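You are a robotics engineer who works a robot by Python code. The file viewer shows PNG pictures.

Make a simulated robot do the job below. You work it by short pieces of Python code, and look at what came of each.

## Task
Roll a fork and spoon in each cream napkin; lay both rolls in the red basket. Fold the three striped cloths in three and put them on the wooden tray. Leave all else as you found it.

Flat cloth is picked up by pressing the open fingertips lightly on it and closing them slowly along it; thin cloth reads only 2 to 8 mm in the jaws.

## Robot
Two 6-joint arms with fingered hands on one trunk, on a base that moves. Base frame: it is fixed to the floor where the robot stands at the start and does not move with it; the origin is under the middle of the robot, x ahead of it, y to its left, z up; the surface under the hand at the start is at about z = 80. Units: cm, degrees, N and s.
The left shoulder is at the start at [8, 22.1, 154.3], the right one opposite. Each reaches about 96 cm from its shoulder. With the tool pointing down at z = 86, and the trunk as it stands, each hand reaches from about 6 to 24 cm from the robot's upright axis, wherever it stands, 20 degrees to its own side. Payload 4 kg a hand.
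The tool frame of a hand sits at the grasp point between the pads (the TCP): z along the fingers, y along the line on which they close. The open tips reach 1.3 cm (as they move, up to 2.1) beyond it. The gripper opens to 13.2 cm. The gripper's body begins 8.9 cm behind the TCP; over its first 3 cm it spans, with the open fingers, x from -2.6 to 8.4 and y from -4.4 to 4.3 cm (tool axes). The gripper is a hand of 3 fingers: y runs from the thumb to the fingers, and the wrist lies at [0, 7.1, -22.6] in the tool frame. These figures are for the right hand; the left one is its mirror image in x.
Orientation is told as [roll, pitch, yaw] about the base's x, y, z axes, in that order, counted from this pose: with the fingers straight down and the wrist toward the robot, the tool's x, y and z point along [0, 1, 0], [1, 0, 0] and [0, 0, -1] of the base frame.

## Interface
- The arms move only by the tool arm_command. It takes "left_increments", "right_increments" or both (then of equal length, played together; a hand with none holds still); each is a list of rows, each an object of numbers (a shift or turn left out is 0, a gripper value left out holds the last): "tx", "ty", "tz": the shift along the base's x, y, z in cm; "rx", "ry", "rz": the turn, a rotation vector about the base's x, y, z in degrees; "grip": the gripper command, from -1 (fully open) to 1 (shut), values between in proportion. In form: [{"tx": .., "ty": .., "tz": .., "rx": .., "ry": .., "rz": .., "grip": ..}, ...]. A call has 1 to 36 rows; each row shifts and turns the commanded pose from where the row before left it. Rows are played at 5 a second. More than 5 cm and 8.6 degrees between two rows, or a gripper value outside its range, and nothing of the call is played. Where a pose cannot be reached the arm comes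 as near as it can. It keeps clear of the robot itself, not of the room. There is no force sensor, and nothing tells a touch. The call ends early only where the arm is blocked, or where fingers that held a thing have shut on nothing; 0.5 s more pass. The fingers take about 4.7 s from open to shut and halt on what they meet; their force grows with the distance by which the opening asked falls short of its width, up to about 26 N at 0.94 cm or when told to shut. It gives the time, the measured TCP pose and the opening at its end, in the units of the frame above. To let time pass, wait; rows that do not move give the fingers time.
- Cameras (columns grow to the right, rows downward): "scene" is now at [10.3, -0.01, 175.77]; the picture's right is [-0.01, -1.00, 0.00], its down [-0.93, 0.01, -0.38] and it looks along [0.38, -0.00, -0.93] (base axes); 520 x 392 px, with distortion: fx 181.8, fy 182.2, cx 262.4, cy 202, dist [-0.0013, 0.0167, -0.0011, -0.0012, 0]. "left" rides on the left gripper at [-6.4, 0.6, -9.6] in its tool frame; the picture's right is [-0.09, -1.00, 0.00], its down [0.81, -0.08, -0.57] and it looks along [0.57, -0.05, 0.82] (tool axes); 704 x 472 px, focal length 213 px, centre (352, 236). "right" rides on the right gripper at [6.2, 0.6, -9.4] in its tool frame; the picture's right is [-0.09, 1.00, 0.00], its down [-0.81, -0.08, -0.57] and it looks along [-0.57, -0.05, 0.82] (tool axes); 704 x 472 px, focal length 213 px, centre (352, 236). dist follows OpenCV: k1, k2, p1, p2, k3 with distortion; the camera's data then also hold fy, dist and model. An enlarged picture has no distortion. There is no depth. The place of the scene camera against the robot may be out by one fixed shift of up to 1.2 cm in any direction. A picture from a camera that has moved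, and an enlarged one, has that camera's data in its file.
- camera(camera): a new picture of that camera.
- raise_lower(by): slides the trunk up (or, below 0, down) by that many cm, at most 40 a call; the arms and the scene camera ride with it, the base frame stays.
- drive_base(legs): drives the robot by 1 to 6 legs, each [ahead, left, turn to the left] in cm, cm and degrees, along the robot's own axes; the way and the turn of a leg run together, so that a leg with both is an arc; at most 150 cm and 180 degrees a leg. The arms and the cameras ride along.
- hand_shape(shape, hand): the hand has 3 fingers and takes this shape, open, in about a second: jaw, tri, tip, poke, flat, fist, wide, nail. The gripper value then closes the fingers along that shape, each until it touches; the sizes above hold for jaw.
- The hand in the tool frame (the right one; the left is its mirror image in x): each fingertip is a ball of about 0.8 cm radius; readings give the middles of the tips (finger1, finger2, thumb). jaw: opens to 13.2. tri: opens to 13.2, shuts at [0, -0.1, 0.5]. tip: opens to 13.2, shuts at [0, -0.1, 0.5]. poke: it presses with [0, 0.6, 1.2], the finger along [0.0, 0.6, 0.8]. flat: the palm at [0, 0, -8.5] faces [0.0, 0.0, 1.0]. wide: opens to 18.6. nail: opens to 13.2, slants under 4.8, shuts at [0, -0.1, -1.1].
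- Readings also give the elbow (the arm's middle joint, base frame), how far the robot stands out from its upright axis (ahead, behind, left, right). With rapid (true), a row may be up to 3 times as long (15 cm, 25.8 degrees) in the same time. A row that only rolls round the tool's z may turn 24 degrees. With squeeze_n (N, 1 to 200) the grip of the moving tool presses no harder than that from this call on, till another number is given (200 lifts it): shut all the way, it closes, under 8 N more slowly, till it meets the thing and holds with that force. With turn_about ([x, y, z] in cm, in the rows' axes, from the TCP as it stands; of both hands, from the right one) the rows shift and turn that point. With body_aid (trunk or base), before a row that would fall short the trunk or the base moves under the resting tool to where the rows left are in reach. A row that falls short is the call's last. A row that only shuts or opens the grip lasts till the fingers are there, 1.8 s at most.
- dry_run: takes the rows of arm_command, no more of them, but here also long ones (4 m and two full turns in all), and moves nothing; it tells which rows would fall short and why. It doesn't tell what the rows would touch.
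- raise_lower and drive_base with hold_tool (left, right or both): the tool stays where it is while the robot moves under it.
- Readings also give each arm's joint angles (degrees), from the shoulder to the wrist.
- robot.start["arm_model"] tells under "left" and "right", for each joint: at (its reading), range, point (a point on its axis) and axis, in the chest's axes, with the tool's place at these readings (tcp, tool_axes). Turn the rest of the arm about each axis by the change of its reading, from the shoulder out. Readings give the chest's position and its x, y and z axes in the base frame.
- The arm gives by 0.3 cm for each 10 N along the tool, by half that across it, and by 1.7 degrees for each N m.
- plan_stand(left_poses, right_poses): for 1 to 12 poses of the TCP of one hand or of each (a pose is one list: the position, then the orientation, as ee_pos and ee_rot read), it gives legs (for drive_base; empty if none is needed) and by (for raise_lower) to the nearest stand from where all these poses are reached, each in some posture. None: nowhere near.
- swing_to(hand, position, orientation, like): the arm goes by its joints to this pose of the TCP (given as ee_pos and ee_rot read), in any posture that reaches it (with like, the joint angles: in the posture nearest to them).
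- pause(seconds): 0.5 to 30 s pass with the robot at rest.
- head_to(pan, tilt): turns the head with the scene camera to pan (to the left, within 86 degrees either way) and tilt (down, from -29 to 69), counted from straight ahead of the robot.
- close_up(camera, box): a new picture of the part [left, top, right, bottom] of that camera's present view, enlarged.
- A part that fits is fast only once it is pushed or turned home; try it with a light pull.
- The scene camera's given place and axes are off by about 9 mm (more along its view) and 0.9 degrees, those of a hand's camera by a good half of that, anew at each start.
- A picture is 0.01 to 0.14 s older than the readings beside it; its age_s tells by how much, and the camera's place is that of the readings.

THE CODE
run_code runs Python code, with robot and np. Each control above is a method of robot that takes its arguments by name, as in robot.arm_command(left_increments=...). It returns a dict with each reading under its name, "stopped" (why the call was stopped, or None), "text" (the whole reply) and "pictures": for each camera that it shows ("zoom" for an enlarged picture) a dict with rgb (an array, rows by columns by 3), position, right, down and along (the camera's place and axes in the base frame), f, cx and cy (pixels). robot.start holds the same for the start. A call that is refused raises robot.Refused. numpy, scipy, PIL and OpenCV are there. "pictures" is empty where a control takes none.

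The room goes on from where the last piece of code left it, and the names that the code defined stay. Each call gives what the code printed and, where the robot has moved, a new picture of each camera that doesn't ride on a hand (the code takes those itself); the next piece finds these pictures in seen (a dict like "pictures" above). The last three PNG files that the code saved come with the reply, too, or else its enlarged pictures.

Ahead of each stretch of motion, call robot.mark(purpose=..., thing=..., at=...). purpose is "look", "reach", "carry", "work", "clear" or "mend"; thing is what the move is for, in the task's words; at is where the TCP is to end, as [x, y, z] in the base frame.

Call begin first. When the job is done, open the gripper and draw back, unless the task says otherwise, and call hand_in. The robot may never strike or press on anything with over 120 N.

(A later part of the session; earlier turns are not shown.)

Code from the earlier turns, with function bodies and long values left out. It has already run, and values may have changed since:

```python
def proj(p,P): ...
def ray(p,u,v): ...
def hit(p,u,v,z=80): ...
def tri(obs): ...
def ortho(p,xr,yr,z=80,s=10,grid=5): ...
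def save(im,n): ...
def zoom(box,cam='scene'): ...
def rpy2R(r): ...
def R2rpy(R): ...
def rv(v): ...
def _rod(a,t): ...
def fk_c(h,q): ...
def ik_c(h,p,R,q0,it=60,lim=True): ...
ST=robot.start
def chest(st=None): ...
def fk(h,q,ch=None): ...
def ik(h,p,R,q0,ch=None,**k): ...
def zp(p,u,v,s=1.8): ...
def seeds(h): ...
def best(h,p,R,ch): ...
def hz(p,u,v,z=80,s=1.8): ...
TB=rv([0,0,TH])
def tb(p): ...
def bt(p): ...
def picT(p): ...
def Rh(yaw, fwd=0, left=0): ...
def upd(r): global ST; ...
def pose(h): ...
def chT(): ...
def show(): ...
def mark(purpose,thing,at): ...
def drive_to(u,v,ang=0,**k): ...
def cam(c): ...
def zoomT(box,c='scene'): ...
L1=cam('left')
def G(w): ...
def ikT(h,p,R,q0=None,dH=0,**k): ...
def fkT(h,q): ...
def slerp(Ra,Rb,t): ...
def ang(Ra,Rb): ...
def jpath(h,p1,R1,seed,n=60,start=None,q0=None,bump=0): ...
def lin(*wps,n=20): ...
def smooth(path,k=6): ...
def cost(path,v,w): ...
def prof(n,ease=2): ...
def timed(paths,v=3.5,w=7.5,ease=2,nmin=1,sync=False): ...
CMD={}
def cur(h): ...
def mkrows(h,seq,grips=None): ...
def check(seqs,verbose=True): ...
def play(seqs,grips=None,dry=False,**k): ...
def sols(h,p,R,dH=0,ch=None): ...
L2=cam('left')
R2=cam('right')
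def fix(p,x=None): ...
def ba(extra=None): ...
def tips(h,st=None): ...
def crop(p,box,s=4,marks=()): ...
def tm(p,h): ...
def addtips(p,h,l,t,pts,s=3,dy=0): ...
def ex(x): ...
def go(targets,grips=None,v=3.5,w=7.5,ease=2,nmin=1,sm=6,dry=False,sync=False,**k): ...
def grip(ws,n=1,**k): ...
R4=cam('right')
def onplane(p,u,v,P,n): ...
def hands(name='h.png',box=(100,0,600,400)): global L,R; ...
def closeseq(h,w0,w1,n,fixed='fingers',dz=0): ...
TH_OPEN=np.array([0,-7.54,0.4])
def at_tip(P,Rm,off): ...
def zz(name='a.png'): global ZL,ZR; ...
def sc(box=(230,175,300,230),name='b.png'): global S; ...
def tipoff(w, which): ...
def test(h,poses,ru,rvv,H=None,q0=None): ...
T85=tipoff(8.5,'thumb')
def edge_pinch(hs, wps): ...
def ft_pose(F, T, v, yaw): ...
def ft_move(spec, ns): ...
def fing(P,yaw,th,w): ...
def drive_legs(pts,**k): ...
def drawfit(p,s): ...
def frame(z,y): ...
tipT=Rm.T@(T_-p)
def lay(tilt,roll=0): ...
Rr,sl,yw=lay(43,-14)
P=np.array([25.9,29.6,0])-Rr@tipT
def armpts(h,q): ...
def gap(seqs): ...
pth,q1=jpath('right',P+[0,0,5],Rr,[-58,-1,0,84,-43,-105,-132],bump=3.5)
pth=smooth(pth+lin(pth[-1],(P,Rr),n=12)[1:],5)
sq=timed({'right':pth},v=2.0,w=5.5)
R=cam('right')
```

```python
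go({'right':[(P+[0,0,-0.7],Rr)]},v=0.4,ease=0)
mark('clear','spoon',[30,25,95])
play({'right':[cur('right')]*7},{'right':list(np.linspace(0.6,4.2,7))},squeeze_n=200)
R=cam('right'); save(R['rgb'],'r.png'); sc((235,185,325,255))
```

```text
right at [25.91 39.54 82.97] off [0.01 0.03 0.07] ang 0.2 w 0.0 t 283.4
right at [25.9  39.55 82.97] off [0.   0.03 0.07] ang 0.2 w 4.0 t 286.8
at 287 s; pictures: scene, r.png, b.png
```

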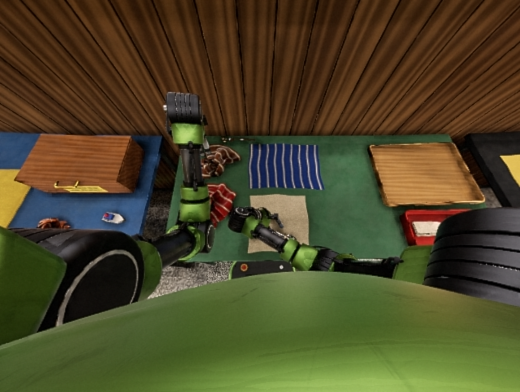

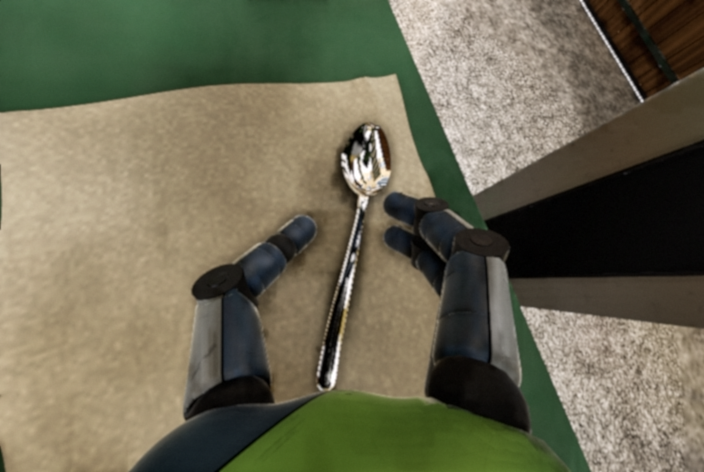

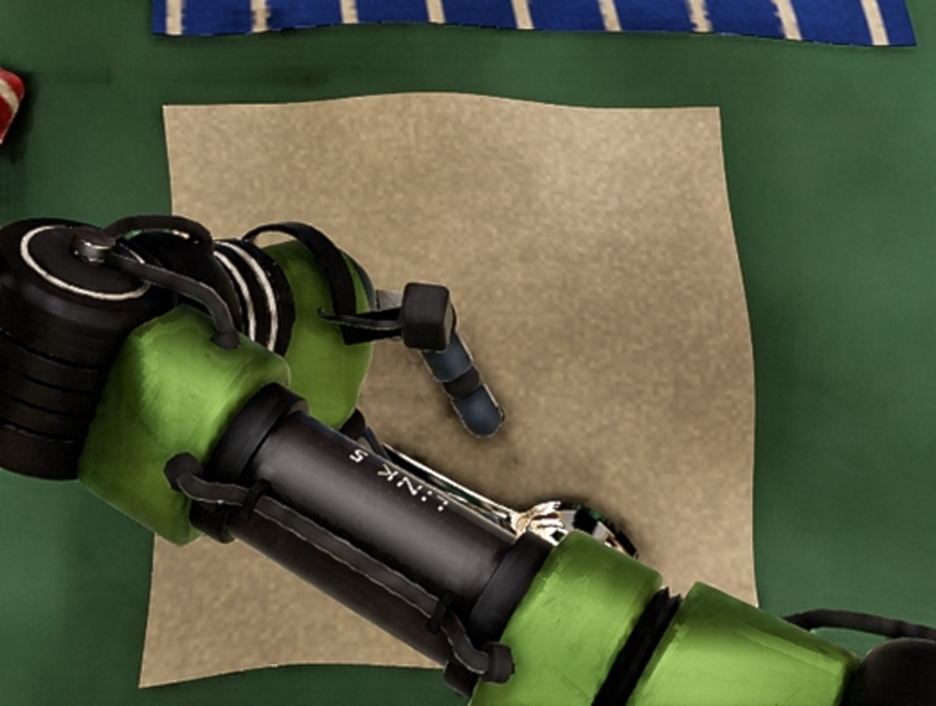

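```python
save(np.hstack([ortho(fix(R),(14,36),(26,54),z=81.5,s=20,grid=2),ortho(fix(S),(14,36),(26,54),z=81.5,s=20,grid=2)]),'a.png')
print(tri([(fix(R),363,197),zp(fix(S),513,523)]),hit(fix(R),326,389,80.7))
```

```text
(array([23.94146771, 37.14226001, 81.45433452]), [0.06566678237802777, 0.06566678237801721]) [29.82118825 48.28088771 80.7       ]
at 287 s; pictures: a.png
```

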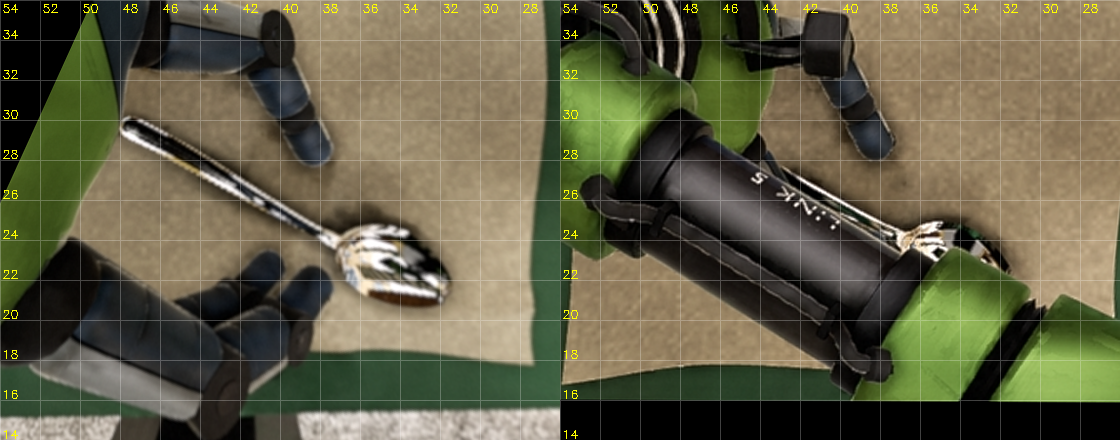

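```python
mark('mend','spoon',[25.7,38.1,80.4])
go({'right':[([25.6,40.5,86],slerp(Rr,Rh(152.2),0.35)),([25.07,39.3,85],Rh(152.2))]},v=1.5,w=6)
upd(robot.hand_shape(shape='nail',hand='right'))
go({'right':[([25.07,39.3,83.5],Rh(152.2))]},{'right':2.8},v=0.3,nmin=16,ease=0)
R=cam('right'); save(ortho(fix(R),(18,34),(30,52),z=81.5,s=36,grid=2),'a.png')
```

```text
right at [25.11 39.33 85.13] off [0.04 0.03 0.13] ang 0.3 w 4.03 t 289.4
right at [25.11 39.3  83.68] off [0.04 0.   0.18] ang 0.3 w 2.78 t 295.6
at 296 s; pictures: scene, a.png
```

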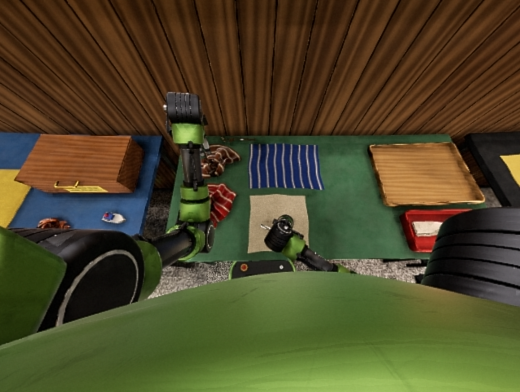

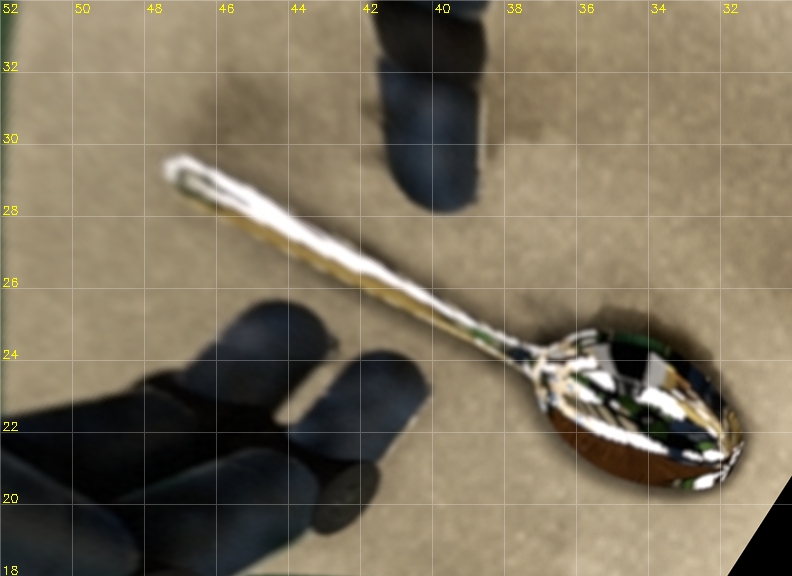

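```python
CMD.clear()
go({'right':[([25.05,39.3,80.3],Rh(152.2))]},v=1.0,ease=1)
grip({'right':0},squeeze_n=4); print(ST['right_fingertips'])
go({'right':[([25.2,39.0,80.75],Rh(158)),([25.6,38.3,80.75],Rh(175)),([25.7,38.1,80.35],Rh(180))]},v=0.5,w=4,ease=1)
R=cam('right'); save(R['rgb'],'r.png')
grip({'right':2.9},squeeze_n=200)
mark('clear','spoon',[36,26,100])
go({'right':[([25.7,38.1,86],Rh(180)),([36,26,100],Rh(165))]},v=3)
sc((235,185,325,255)); save(ortho(fix(S),(12,48),(22,58),z=80.8,s=24,grid=2),'a.png')
```

```text
right at [25.06 39.33 80.32] off [0.01 0.03 0.02] ang 0.2 w 2.78 t 297.0
right at [25.06 39.32 80.31] off [0.01 0.02 0.01] ang 0.2 w 0.21 t 298.7
[[1.27, 0.98, -1.03], [-1.21, 1.02, -1.02], [-0.02, -1.0, -1.22]]
right at [25.73 38.1  80.35] off [0.03 0.   0.  ] ang 0.5 w 0.16 t 300.7
right at [25.71 38.09 80.31] off [ 0.01 -0.01 -0.04] ang 0.6 w 2.99 t 301.9
right at [36.01 25.95 99.97] off [ 0.01 -0.05 -0.03] ang 0.3 w 2.9 t 304.6
at 305 s; pictures: scene, r.png, b.png, a.png
```

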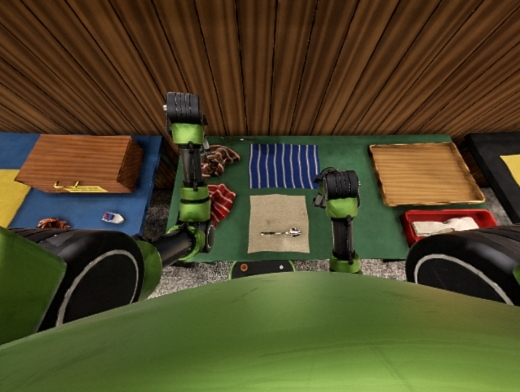

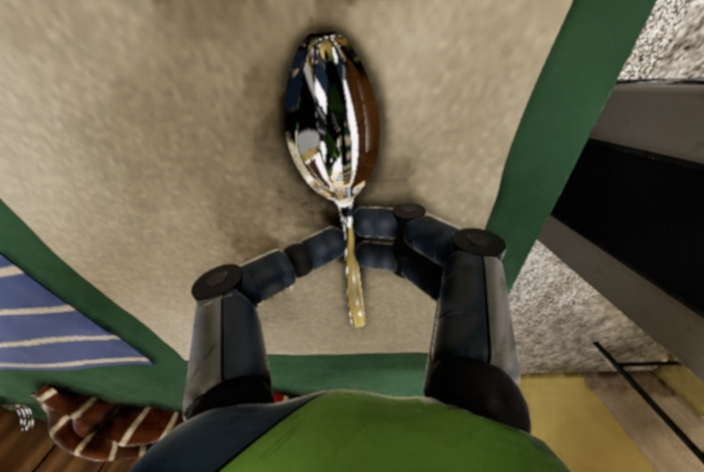

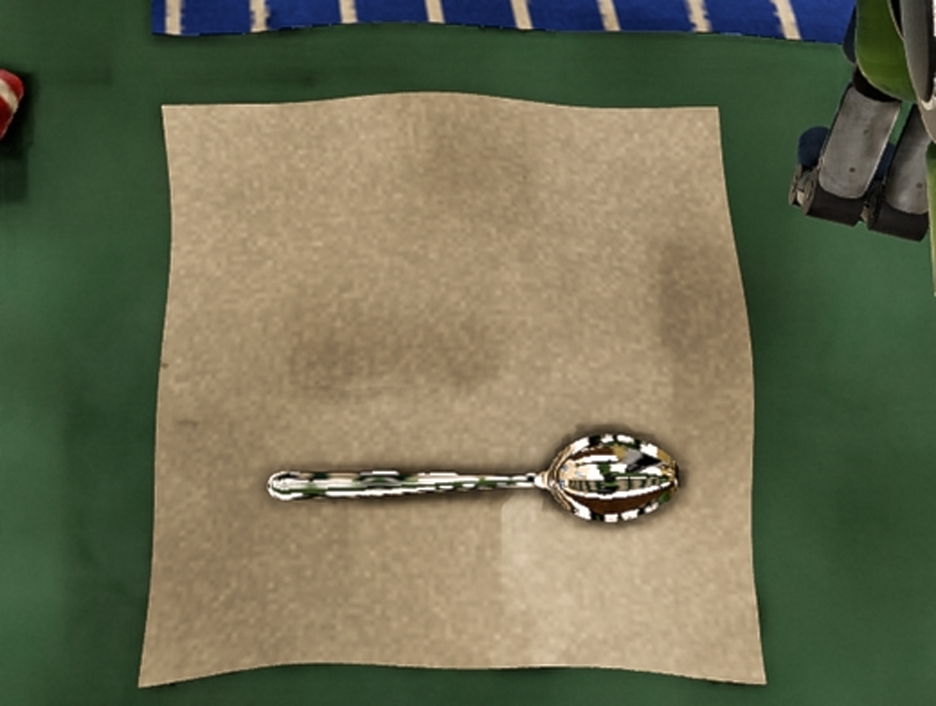

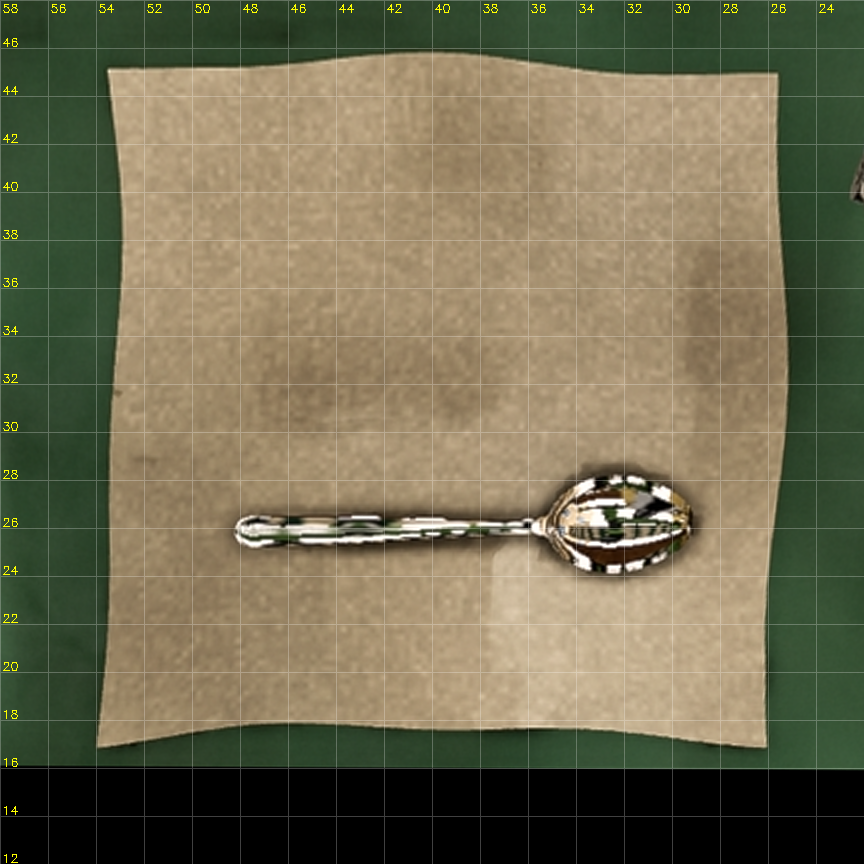

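```python
def toolpt(p,u,v,x):
    h=p['cam']; P=bt(p['st'][h+'_ee_pos']); Rm=TB.T@rpy2R(p['st'][h+'_ee_rot']); q=fix(p)
    return np.round(Rm.T@(onplane(q,u,v,P+Rm[:,0]*x,Rm[:,0])-P),2)
print('nail 2.8 thumb knuckle',toolpt(R2,189,293,1.1),'edge',toolpt(R2,162,300,1.1),'finger knuckle',toolpt(R2,509,248,2.3),'distal',toolpt(R2,435,211,2.2))
print('nail shut thumb knuckle',toolpt(R4,222,281,1.1),'finger',toolpt(R4,468,240,2.3),toolpt(R4,399,211,2.2))
print('jaw 6 thumb',toolpt(L2,514,312,-1.1),'finger',toolpt(L2,165,262,-2.3),toolpt(L2,235,211,-2.2))
print('jaw 13 thumb',toolpt(L1,514,312,-1.1),'finger',toolpt(L1,148,268,-2.3),toolpt(L1,180,212,-2.2))
L=cam('left'); uv=proj(fix(L),[80,64,81]); ZL=zoomT([uv[0]-90,uv[1]-70,uv[0]+90,uv[1]+70],'left'); save(ZL['rgb'],'l.png')
save(ortho(fix(L),(52,88),(48,92),z=80.3,s=20,grid=2),'a.png')
for H in (132,128,124): test('left',[([80.2,62,80.4],Rh(180,22)),([76,62,80.2],Rh(180,0))],-1.84,46.58,H)
```

```text
nail 2.8 thumb knuckle [ 1.1  -6.13 -5.37] edge [ 1.1  -7.03 -5.65] finger knuckle [ 2.3   5.64 -5.22] distal [ 2.2   4.13 -2.24]
nail shut thumb knuckle [ 1.1  -5.09 -4.85] finger [ 2.3   4.53 -4.69] [ 2.2   2.54 -2.05]
jaw 6 thumb [-1.1  -5.48 -5.21] finger [-2.3   5.4  -5.19] [-2.2   4.94 -1.94]
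jaw 13 thumb [-1.1  -5.68 -5.14] finger [-2.3   5.56 -5.4 ] [-2.2   6.76 -2.27]
left [80.2 62.  80.4] e 0.00 mg 7 [  -6.   37.    0.   50.  -13.  -26. -165.] elbow [ 31.  66. 104.] wrist [65. 62. 99.]
left [76.  62.  80.2] e 0.01 mg 0 [  -6.   45.    0.   42.   -5.  -48. -172.] elbow [ 35.  66. 108.] wrist [ 69.  62. 103.]
left [80.2 62.  80.4] e 0.00 mg 4 [  -6.   36.    0.   58.  -10.  -33. -168.] elbow [ 31.  66. 100.] wrist [65. 62. 99.]
left [76.  62.  80.2] e 0.25 mg 0 [  -6.   44.    0.   51.   -5.  -55. -172.] elbow [ 35.  66. 104.] wrist [ 69.  62. 103.]
left [80.2 62.  80.4] e 0.00 mg 2 [  -6.   36.    0.   65.   -9.  -39. -170.] elbow [31. 66. 96.] wrist [65. 62. 99.]
left [76.  62.  80.2] e 0.48 mg 0 [  -6.   44.    0.   57.   -4.  -61. -172.] elbow [ 35.  66. 100.] wrist [ 69.  62. 103.]
at 305 s; pictures: l.png, a.png
```

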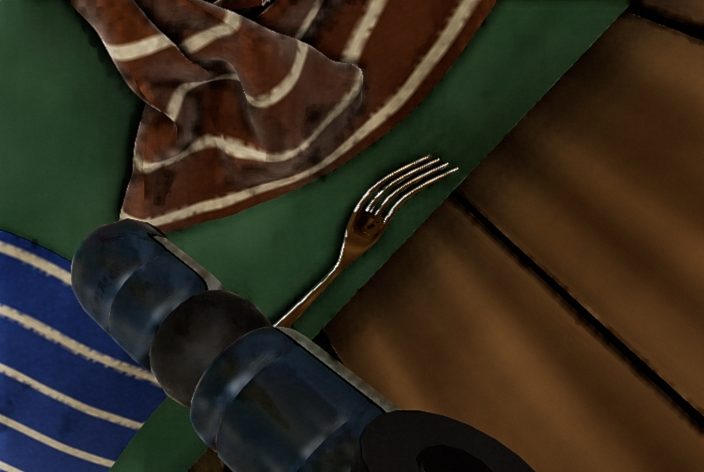

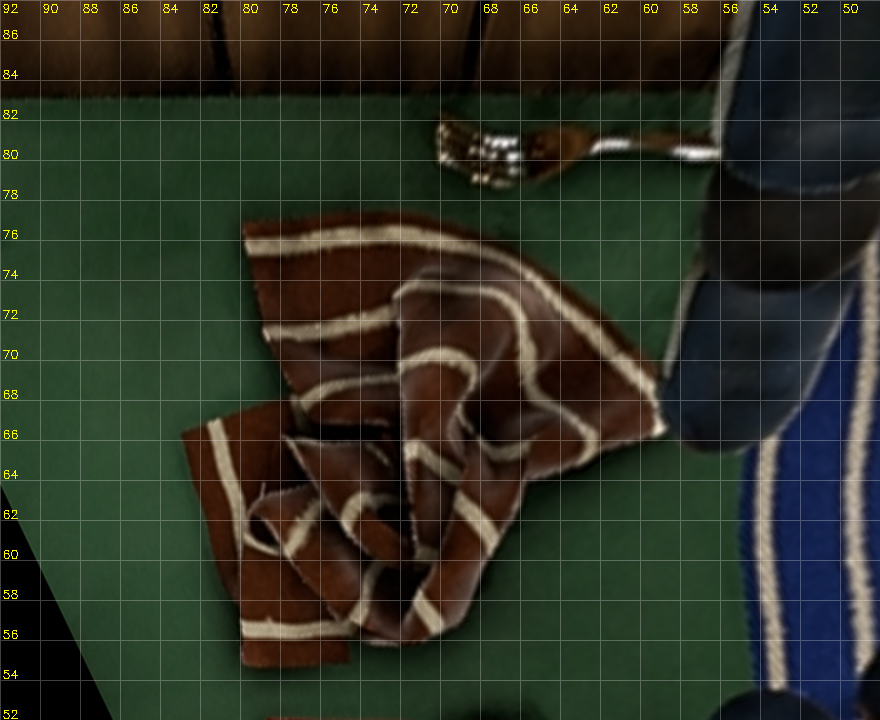

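```python
mark('reach','fork',[74.3,60,82.2])
upd(robot.raise_lower(by=-13)); CMD.clear()
Rl_=Rh(-168,-6)
sq=go({'left':[([68,62,93],Rh(-165,-3)),at_tip([81.5,61.5,86],Rl_,TH_OPEN)],'right':[([36,24,97],Rh(165))]},v=1.6,dry=True,nmin=18)
play(sq,{'left':13.2})
print(tips('left'))
L=cam('left'); save(L['rgb'],'l.png'); save(ortho(fix(L),(62,88),(48,76),z=81.3,s=30,grid=2),'a.png')
```

```text
left n 19 err 0.01 margin 8.0 jump 6.1 [  -9.   48.    0.   49.  -14.  -66. -157.] zmin 87.2
right n 19 err 1.22 margin 0.0 jump 1.3 [  -3.   -6.    0.  147.  -12. -104. -169.] zmin 87.3
left at [69.91 61.29 91.07] off [-4.29  1.36  3.9 ] ang 3.0 w 13.18 t 309.9
right at [36.21 24.53 94.09] off [ 0.21  0.53 -2.91] ang 0.2 w 2.9 t 309.9
[[62.52245948 60.67299757 91.09047756]
 [63.04427275 58.31068719 90.97471672]
 [77.15212528 63.12095532 90.1628562 ]]
at 310 s; pictures: scene, l.png, a.png
```

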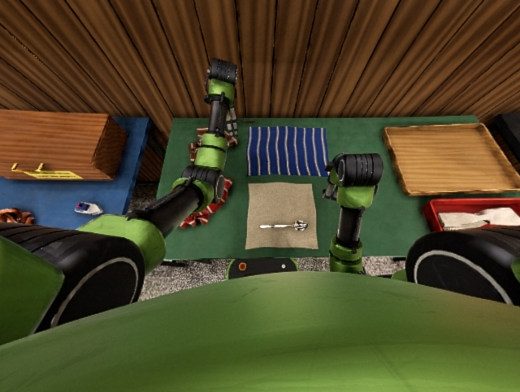

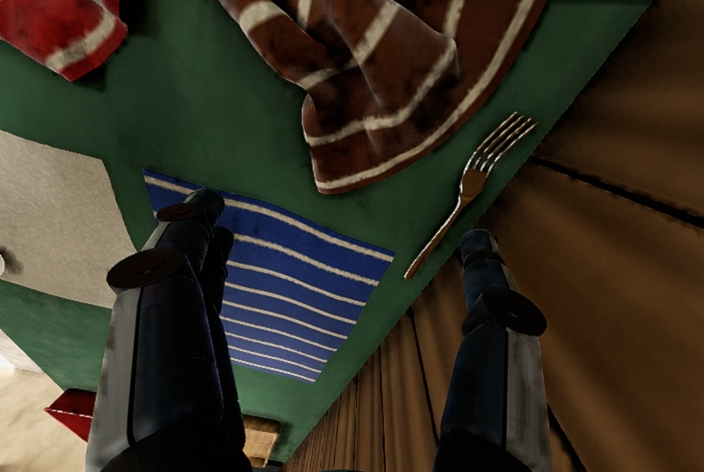

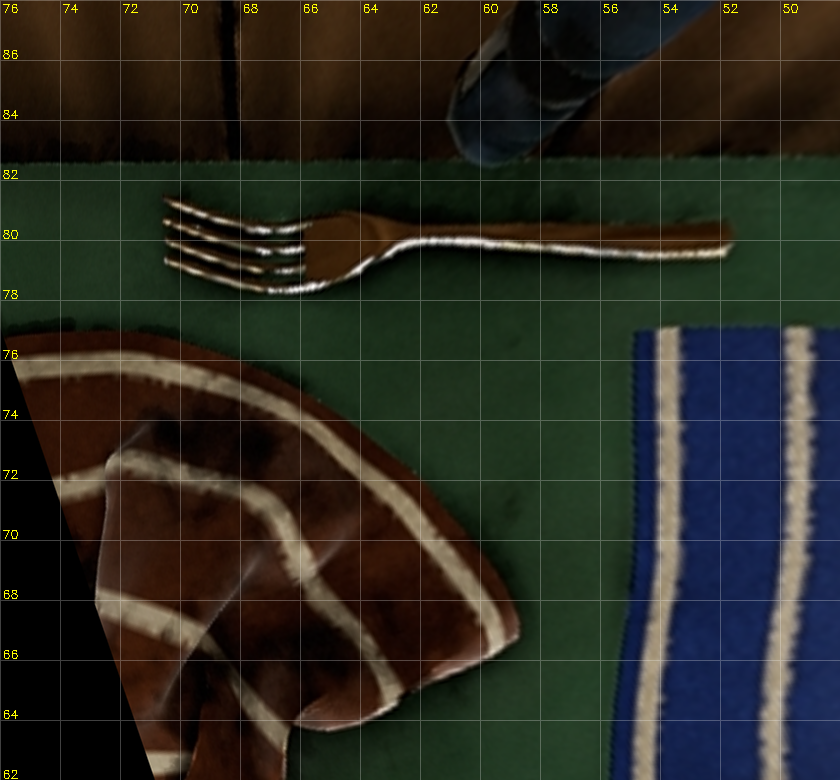

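```python
CMD.clear()
go({'left':[at_tip([81.0,61.7,86],Rl_,TH_OPEN),at_tip([81.7,61.5,83.5],Rl_,TH_OPEN),at_tip([81.7,61.5,81.35],Rl_,TH_OPEN)]},v=1.3,ease=1,sm=4)
print(tips('left')); L=cam('left'); save(L['rgb'],'a.png')
mark('work','fork',[70.7,60,82.5])
go({'left':[at_tip([78.1,61.4,81.35],Rl_,TH_OPEN)]},v=0.5,ease=1)
print(tips('left')); L=cam('left'); save(L['rgb'],'l.png'); save(ortho(fix(L),(62,88),(48,76),z=81.3,s=30,grid=2),'b.png')
```

```text
left at [74.39 60.   82.55] off [-0.02  0.07  0.03] ang 0.5 w 13.18 t 312.3
[[66.98146623 59.67126564 82.82997228]
 [67.4099756  57.28938471 82.73393585]
 [81.65216325 61.54719708 81.36996188]]
left at [70.81 59.83 82.58] off [-0.   -0.    0.06] ang 0.5 w 13.18 t 314.5
[[63.4017075  59.49625874 82.85997228]
 [63.83021687 57.11437782 82.76393585]
 [78.07240451 61.37219019 81.39996188]]
at 315 s; pictures: scene, a.png, l.png, b.png
```

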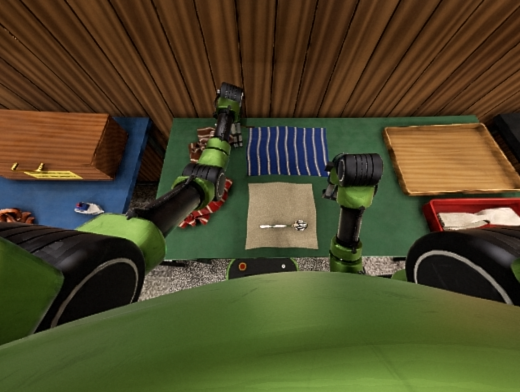

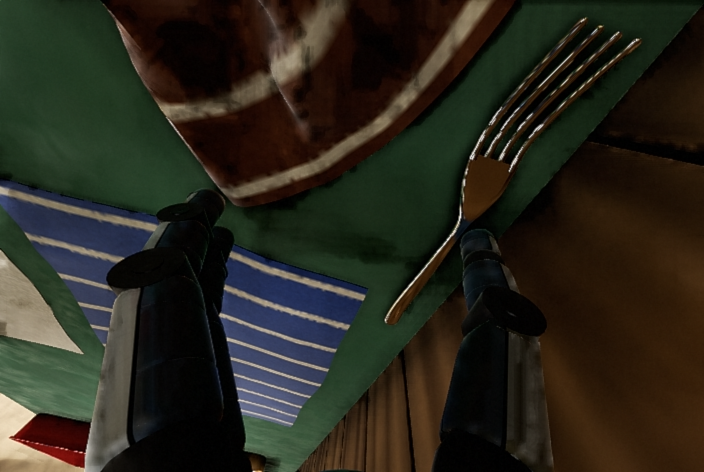

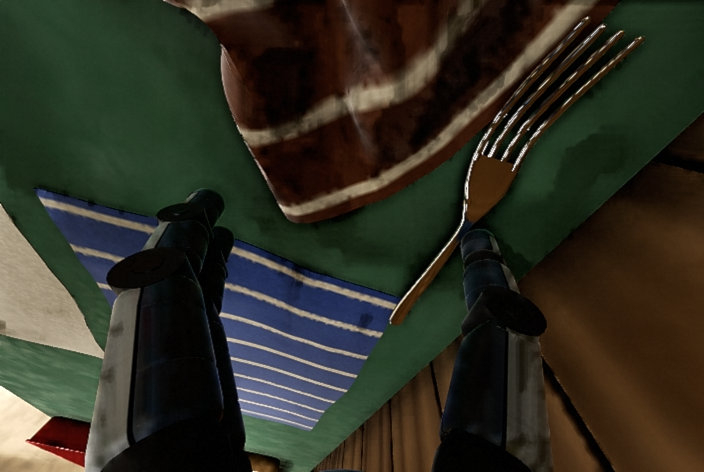

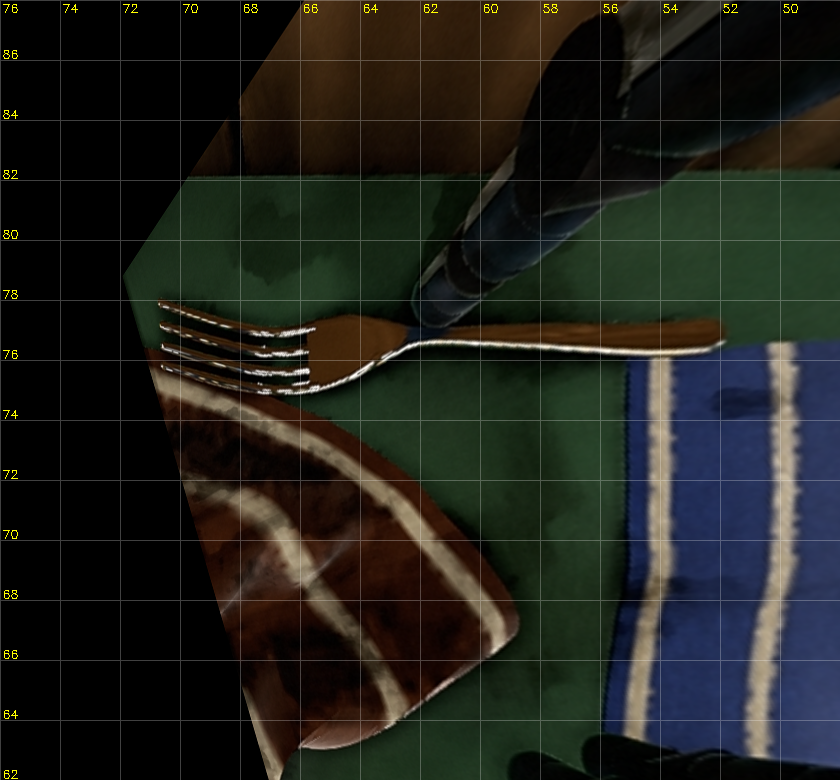

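```python
mark('reach','fork',[76.8,61.2,81.6])
Rf=Rh(-177.5,2); n=21; seq=[]; ws=[]
for i in range(n):
    t=(i+1)/n; w=13.2+(2.1-13.2)*min(1,t*1.05); z=81.35+min(1,t*5)*1.9
    seq.append(at_tip([78.1+0.6*min(1,t*5),61.3,z],slerp(Rl_,Rf,t),tipoff(w,'thumb'))); ws.append(w)
print(check({'left':seq}))
play({'left':seq},{'left':ws})
L=cam('left'); save(ortho(fix(L),(70,84),(50,72),z=81.4,s=36,grid=2),'b.png'); print(tips('left'))
```

```text
left n 21 err 0.00 margin 4.3 jump 3.0 [  -7.   45.    0.   47.   -8.  -50. -168.] zmin 82.9
True
left at [76.82 61.24 83.59] off [0.03 0.02 0.01] ang 0.3 w 2.12 t 319.3
[[75.05727192 62.42586572 83.01633523]
 [75.19724457 59.90959522 83.05083754]
 [78.65832637 61.28036747 83.31102255]]
at 319 s; pictures: scene, b.png
```

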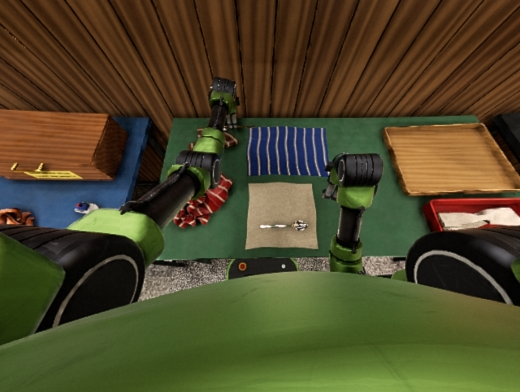

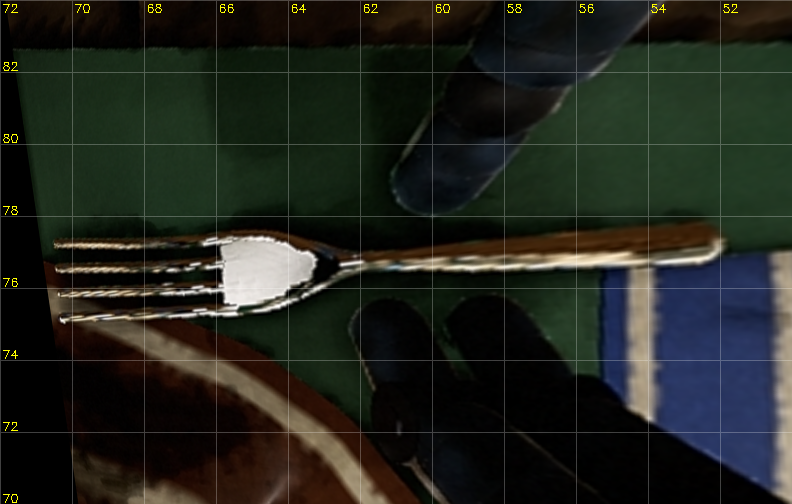

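```python
go({'left':[([76.75,61.2,81.62],Rh(-177,1))]},v=0.7,ease=1)
grip({'left':0},squeeze_n=7); print(ST['left_fingertips'])
L1_=cam('left')
mark('carry','fork',[25.9,40.8,83])
go({'left':[([76.4,61.0,84.6],Rh(-177,1))]},v=0.8,ease=0); print(ST['left_fingertips'])
L=cam('left'); save(np.hstack([L1_['rgb'][:,150:550],L['rgb'][:,150:550]]),'l.png')
test('left',[([55,50,86],Rh(180)),([35,43,86],Rh(180)),([25.9,40.8,85],Rh(180)),([25.9,40.8,83],Rh(180))],-1.84,46.58)
```

```text
left at [76.77 61.18 81.66] off [ 0.02 -0.02  0.04] ang 0.3 w 2.09 t 320.5
left at [76.81 61.24 81.65] off [0.06 0.04 0.03] ang 0.4 w 0.23 t 322.1
[[-1.12, 0.94, 0.6], [1.31, 0.74, 0.48], [-0.03, -1.15, 0.36]]
left at [76.43 61.04 84.56] off [ 0.03  0.04 -0.04] ang 0.4 w 0.23 t 323.5
[[-1.27, 0.86, 0.52], [1.19, 0.93, 0.48], [-0.03, -1.15, 0.36]]
left [55 50 86] e 0.02 mg 14 [ -24.   15.    0.  101.  -15.  -79. -158.] elbow [18. 63. 97.] wrist [ 48.  50. 109.]
left [35 43 86] e 0.02 mg 24 [ -50.   -3.    0.  123.  -29.  -91. -139.] elbow [ 8. 67. 95.] wrist [ 28.  43. 109.]
left [25.9 40.8 85. ] e 0.00 mg 18 [ -66.   -8.    0.  126.  -36.  -97. -126.] elbow [ 6. 70. 95.] wrist [ 19.  41. 108.]
left [25.9 40.8 83. ] e 0.00 mg 20 [ -66.   -9.    0.  124.  -36.  -95. -124.] elbow [ 5. 71. 95.] wrist [ 19.  41. 106.]
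at 324 s; pictures: scene, l.png
```

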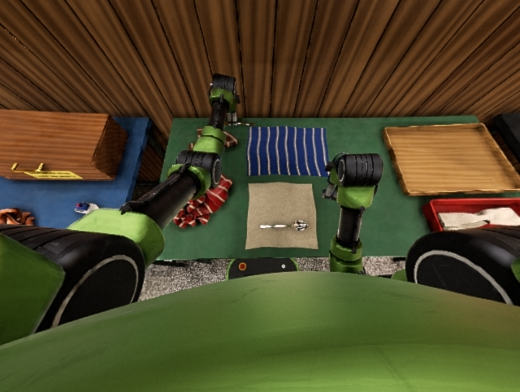

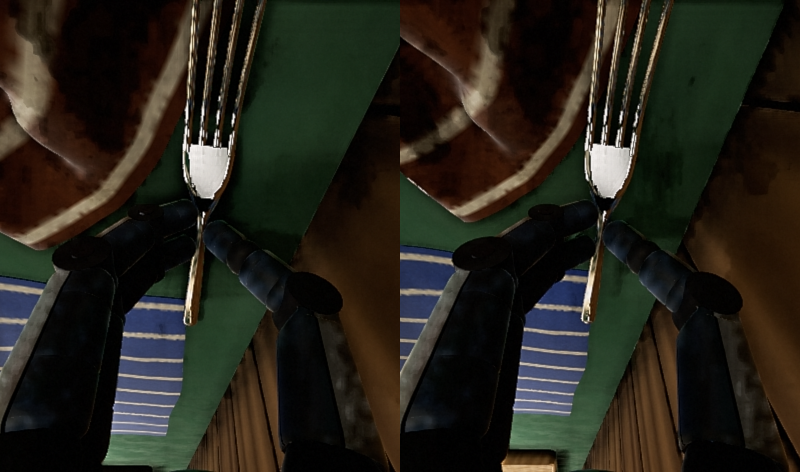

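```python
sq=go({'left':[([74,55,87],Rh(-178)),([62,48,87],Rh(180)),([30,41,86],Rh(180)),([26.1,40.7,84.8],Rh(180)),([26.1,40.7,82.9],Rh(180))]},v=2.4,ease=3,dry=True); print(gap(sq))
assert gap(sq)>14
play(sq)
L=cam('left'); save(L['rgb'],'l.png')
```

```text
left n 28 err 0.01 margin 5.0 jump 5.4 [ -65.   -9.    0.  123.  -36.  -94. -124.] zmin 82.9
15.3
left at [26.1  40.69 83.01] off [-0.   -0.01  0.11] ang 0.2 w 0.23 t 329.6
at 330 s; pictures: scene, l.png
```

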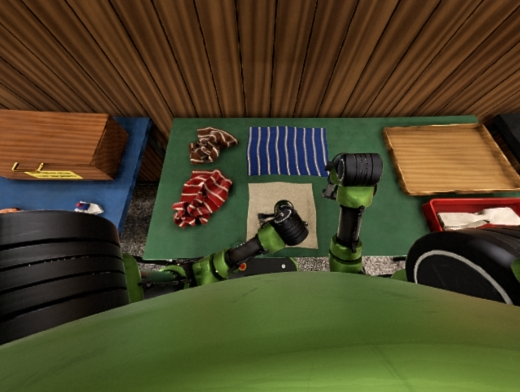

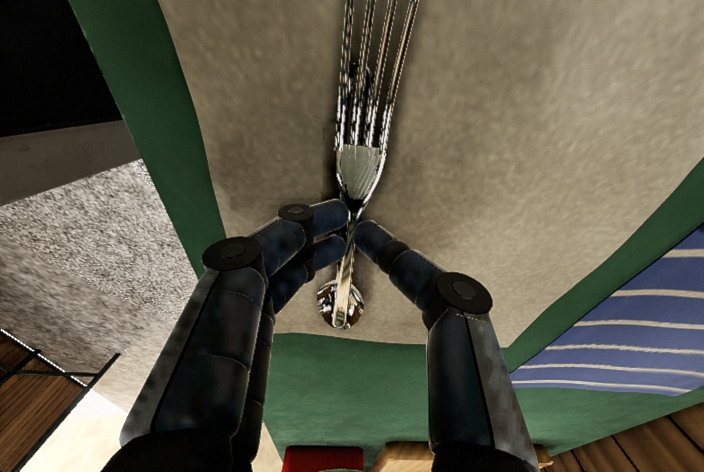

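```python
go({'left':[([26.1,40.7,82.6],Rh(180))]},v=0.4,ease=0)
mark('clear','fork',[26,40.7,96])
play({'left':[cur('left')]*3},{'left':[1.0,2.0,3.0]},squeeze_n=200)
upd(robot.raise_lower(by=13)); CMD.clear()
mark('reach','cream napkin',[15,51.5,80])
drive_to(-22,39.8); CMD.clear()
upd(robot.hand_shape(shape='jaw',hand='right')); show()
sc((222,155,305,225)); save(ortho(fix(S),(12,48),(22,58),z=80.5,s=24,grid=2),'a.png')
```

```text
left at [26.07 40.66 82.8 ] off [-0.03 -0.04  0.2 ] ang 0.2 w 0.21 t 330.2
left at [26.07 40.66 82.73] off [-0.03 -0.04  0.13] ang 0.2 w 2.94 t 332.0
left [ 6.06 34.1  95.67] [   0.1   -0.1 -179.7] w 2.99 jaw q [-65.2, -8.7, 0.0, 123.2, -35.8, -94.1, -123.9]
right [ 16.19  17.98 107.09] [ -0.1   0.1 165. ] w 12.83 jaw q [-4.7, -10.7, 0.0, 146.8, -12.6, -97.4, -166.2]
robot [-21.89  40.03] 0.1 H 145.22 t 336.8
at 337 s; pictures: scene, b.png, a.png
```

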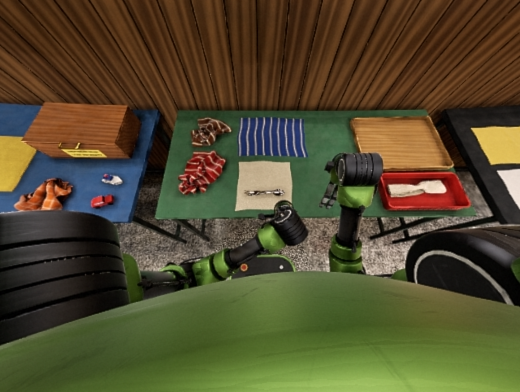

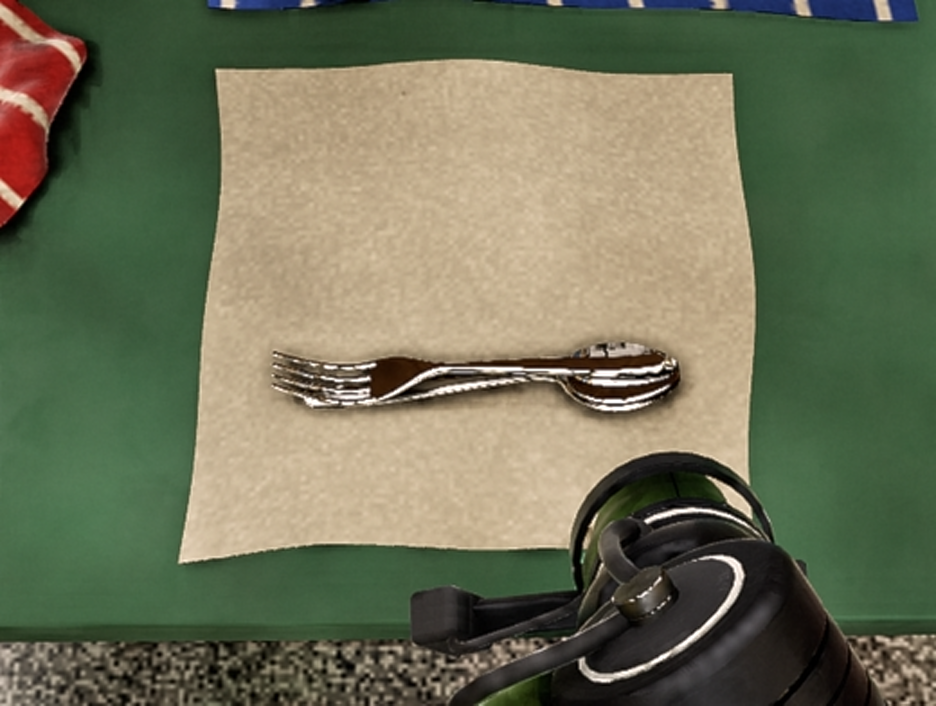

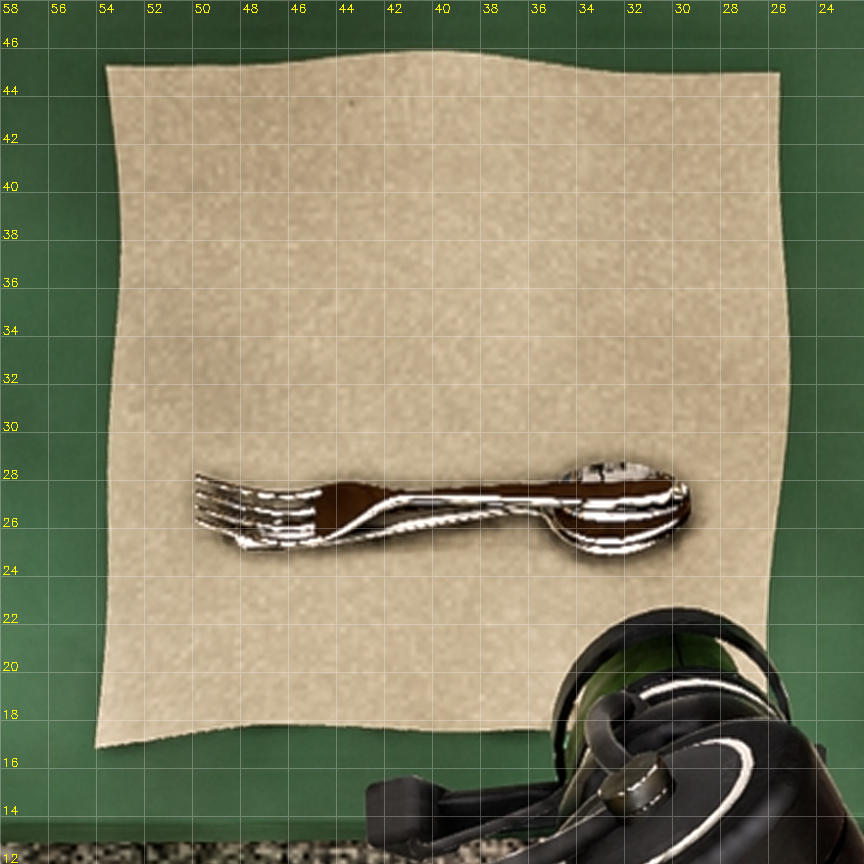

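```python
Rl_=Rh(-178,20); Rr_=Rh(178,20)
sq=go({'left':[at_tip([19,50,88],Rl_,T85),at_tip([20.8,51.6,83],Rl_,T85)],'right':[at_tip([20,27,89],Rr_,T85),at_tip([20.6,28.5,83],Rr_,T85)]},v=2.4,dry=True); print(gap(sq))
play(sq,{'left':8.5,'right':8.5}); print(tips('left'),tips('right'))
CMD.clear()
mark('work','cream napkin',[10.5,28.5,79.5])
go({'left':[at_tip([20.8,51.6,80.7],Rl_,T85)],'right':[at_tip([20.6,28.5,80.7],Rr_,T85)]},v=0.7,ease=1)
print(tips('left')[2],tips('right')[2])
go({'left':[at_tip([15.3,51.6,80.7],Rl_,T85)],'right':[at_tip([15.3,28.5,80.7],Rr_,T85)]},v=0.7,ease=1)
print(tips('left')[2],tips('right')[2])
hands()
save(np.hstack([ortho(fix(L),(8,30),(42,60),z=80.1,s=28,grid=2),ortho(fix(R),(8,30),(20,38),z=80.1,s=28,grid=2)]),'a.png')
ZL=zoomT([280,340,400,430],'left'); save(ZL['rgb'],'b.png')
```

```text
left n 14 err 0.02 margin 22.6 jump 5.5 [ -34.  -27.    0.  107.  -54.  -39. -113.] zmin 81.6
right n 14 err 0.01 margin 1.4 jump 7.3 [ -35.  -27.    0.  107.  -54.  -40. -111.] zmin 81.6
16.0
left at [15.8  51.52 81.59] off [-0.07  0.1  -0.04] ang 0.2 w 8.44 t 340.7
right at [15.62 28.79 81.69] off [-0.05  0.11  0.06] ang 0.1 w 8.37 t 340.7
[[11.26608625 52.5304553  79.37455915]
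 [11.27051273 50.12991034 79.45113808]
 [20.78138113 51.70386751 83.01942074]] [[11.04325364 27.75049457 79.46697379]
 [11.10852065 30.11852618 79.56730582]
 [20.55960002 28.62430987 83.02191379]]
left at [15.97 51.4  79.47] off [ 0.1  -0.02  0.14] ang 0.4 w 8.46 t 342.1
right at [15.65 28.69 79.45] off [-0.02  0.01  0.12] ang 0.2 w 8.39 t 342.1
[20.99722077 51.63189151 80.96869881] [20.69300305 28.46515972 80.90291227]
left at [10.55 51.4  79.47] off [ 0.18 -0.02  0.14] ang 0.4 w 8.44 t 344.2
right at [10.45 28.74 79.46] off [0.08 0.06 0.13] ang 0.6 w 8.56 t 344.2
[15.42666293 51.62544983 80.88997629] [15.40163684 28.4972219  80.73543796]
at 344 s; pictures: scene, h.png, a.png, b.png
```

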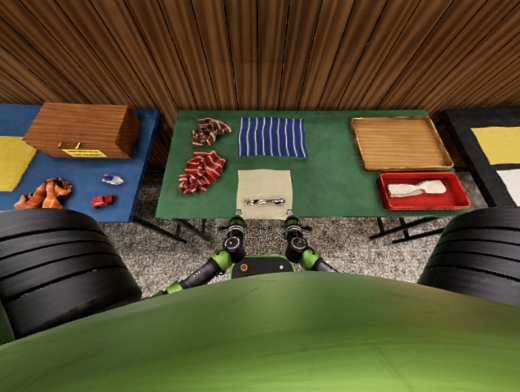

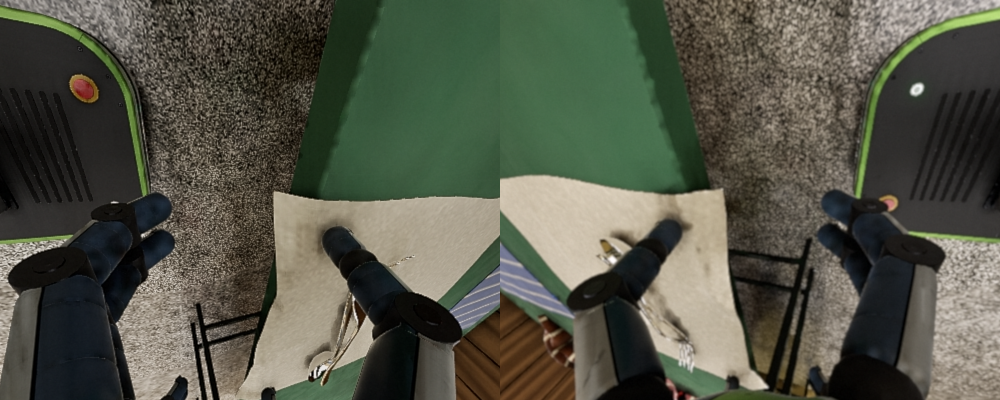

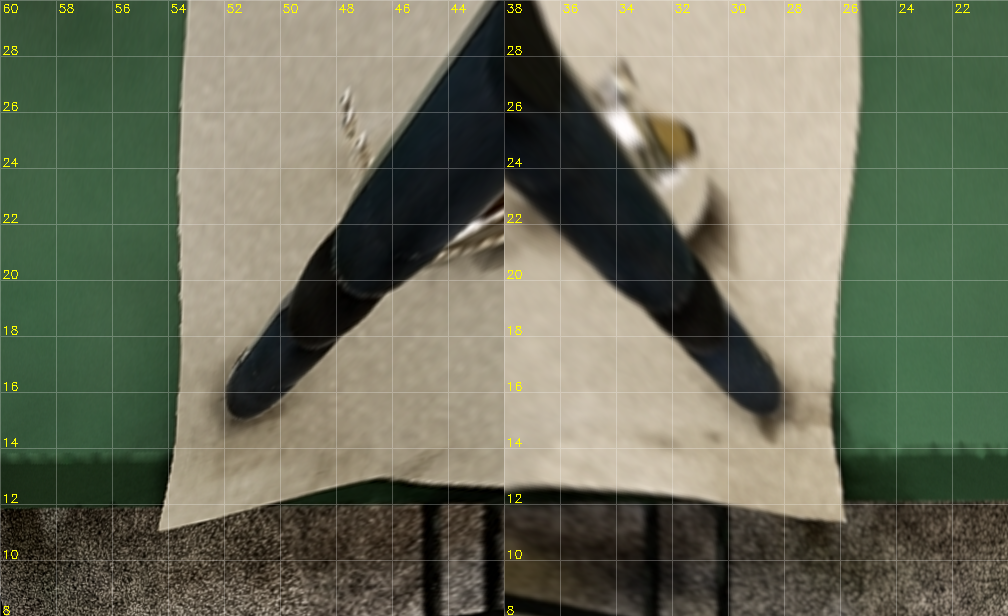

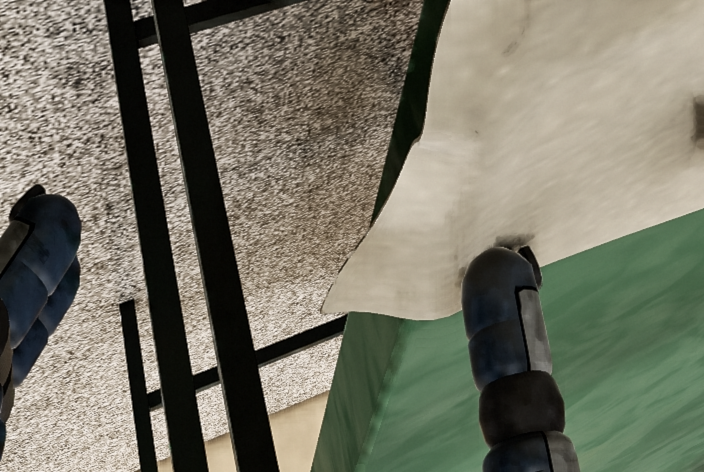

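```python
CMD.clear()
W=[((5.95,77.3),(15.4,80.85)),((5.9,78.0),(15.35,81.55)),((11.0,77.7),(16.3,81.6)),((12.45,77.9),(16.0,81.5)),((12.5,79.3),(14.7,81.35))]
ft_move({'left':(51.7,-178,W),'right':(28.4,178,W)},[2,8,4,6])
print(tips('left'),tips('right'))
hands(); zz()
```

```text
left at [13.18 51.68 80.54] off [-0.13  0.03 -0.11] ang 0.5 w 1.27 t 349.6
right at [13.3  28.34 80.47] off [-0.01 -0.11 -0.18] ang 0.5 w 0.76 t 349.6
[[12.34900102 52.79006018 79.13878865]
 [12.49931781 50.52497375 79.25790343]
 [14.67058422 51.73847925 81.24604492]] [[12.70996117 27.11415033 79.27279284]
 [12.91283737 29.58817859 79.40779452]
 [14.36305243 28.31704584 80.94558443]]
at 350 s; pictures: scene, h.png, a.png
```

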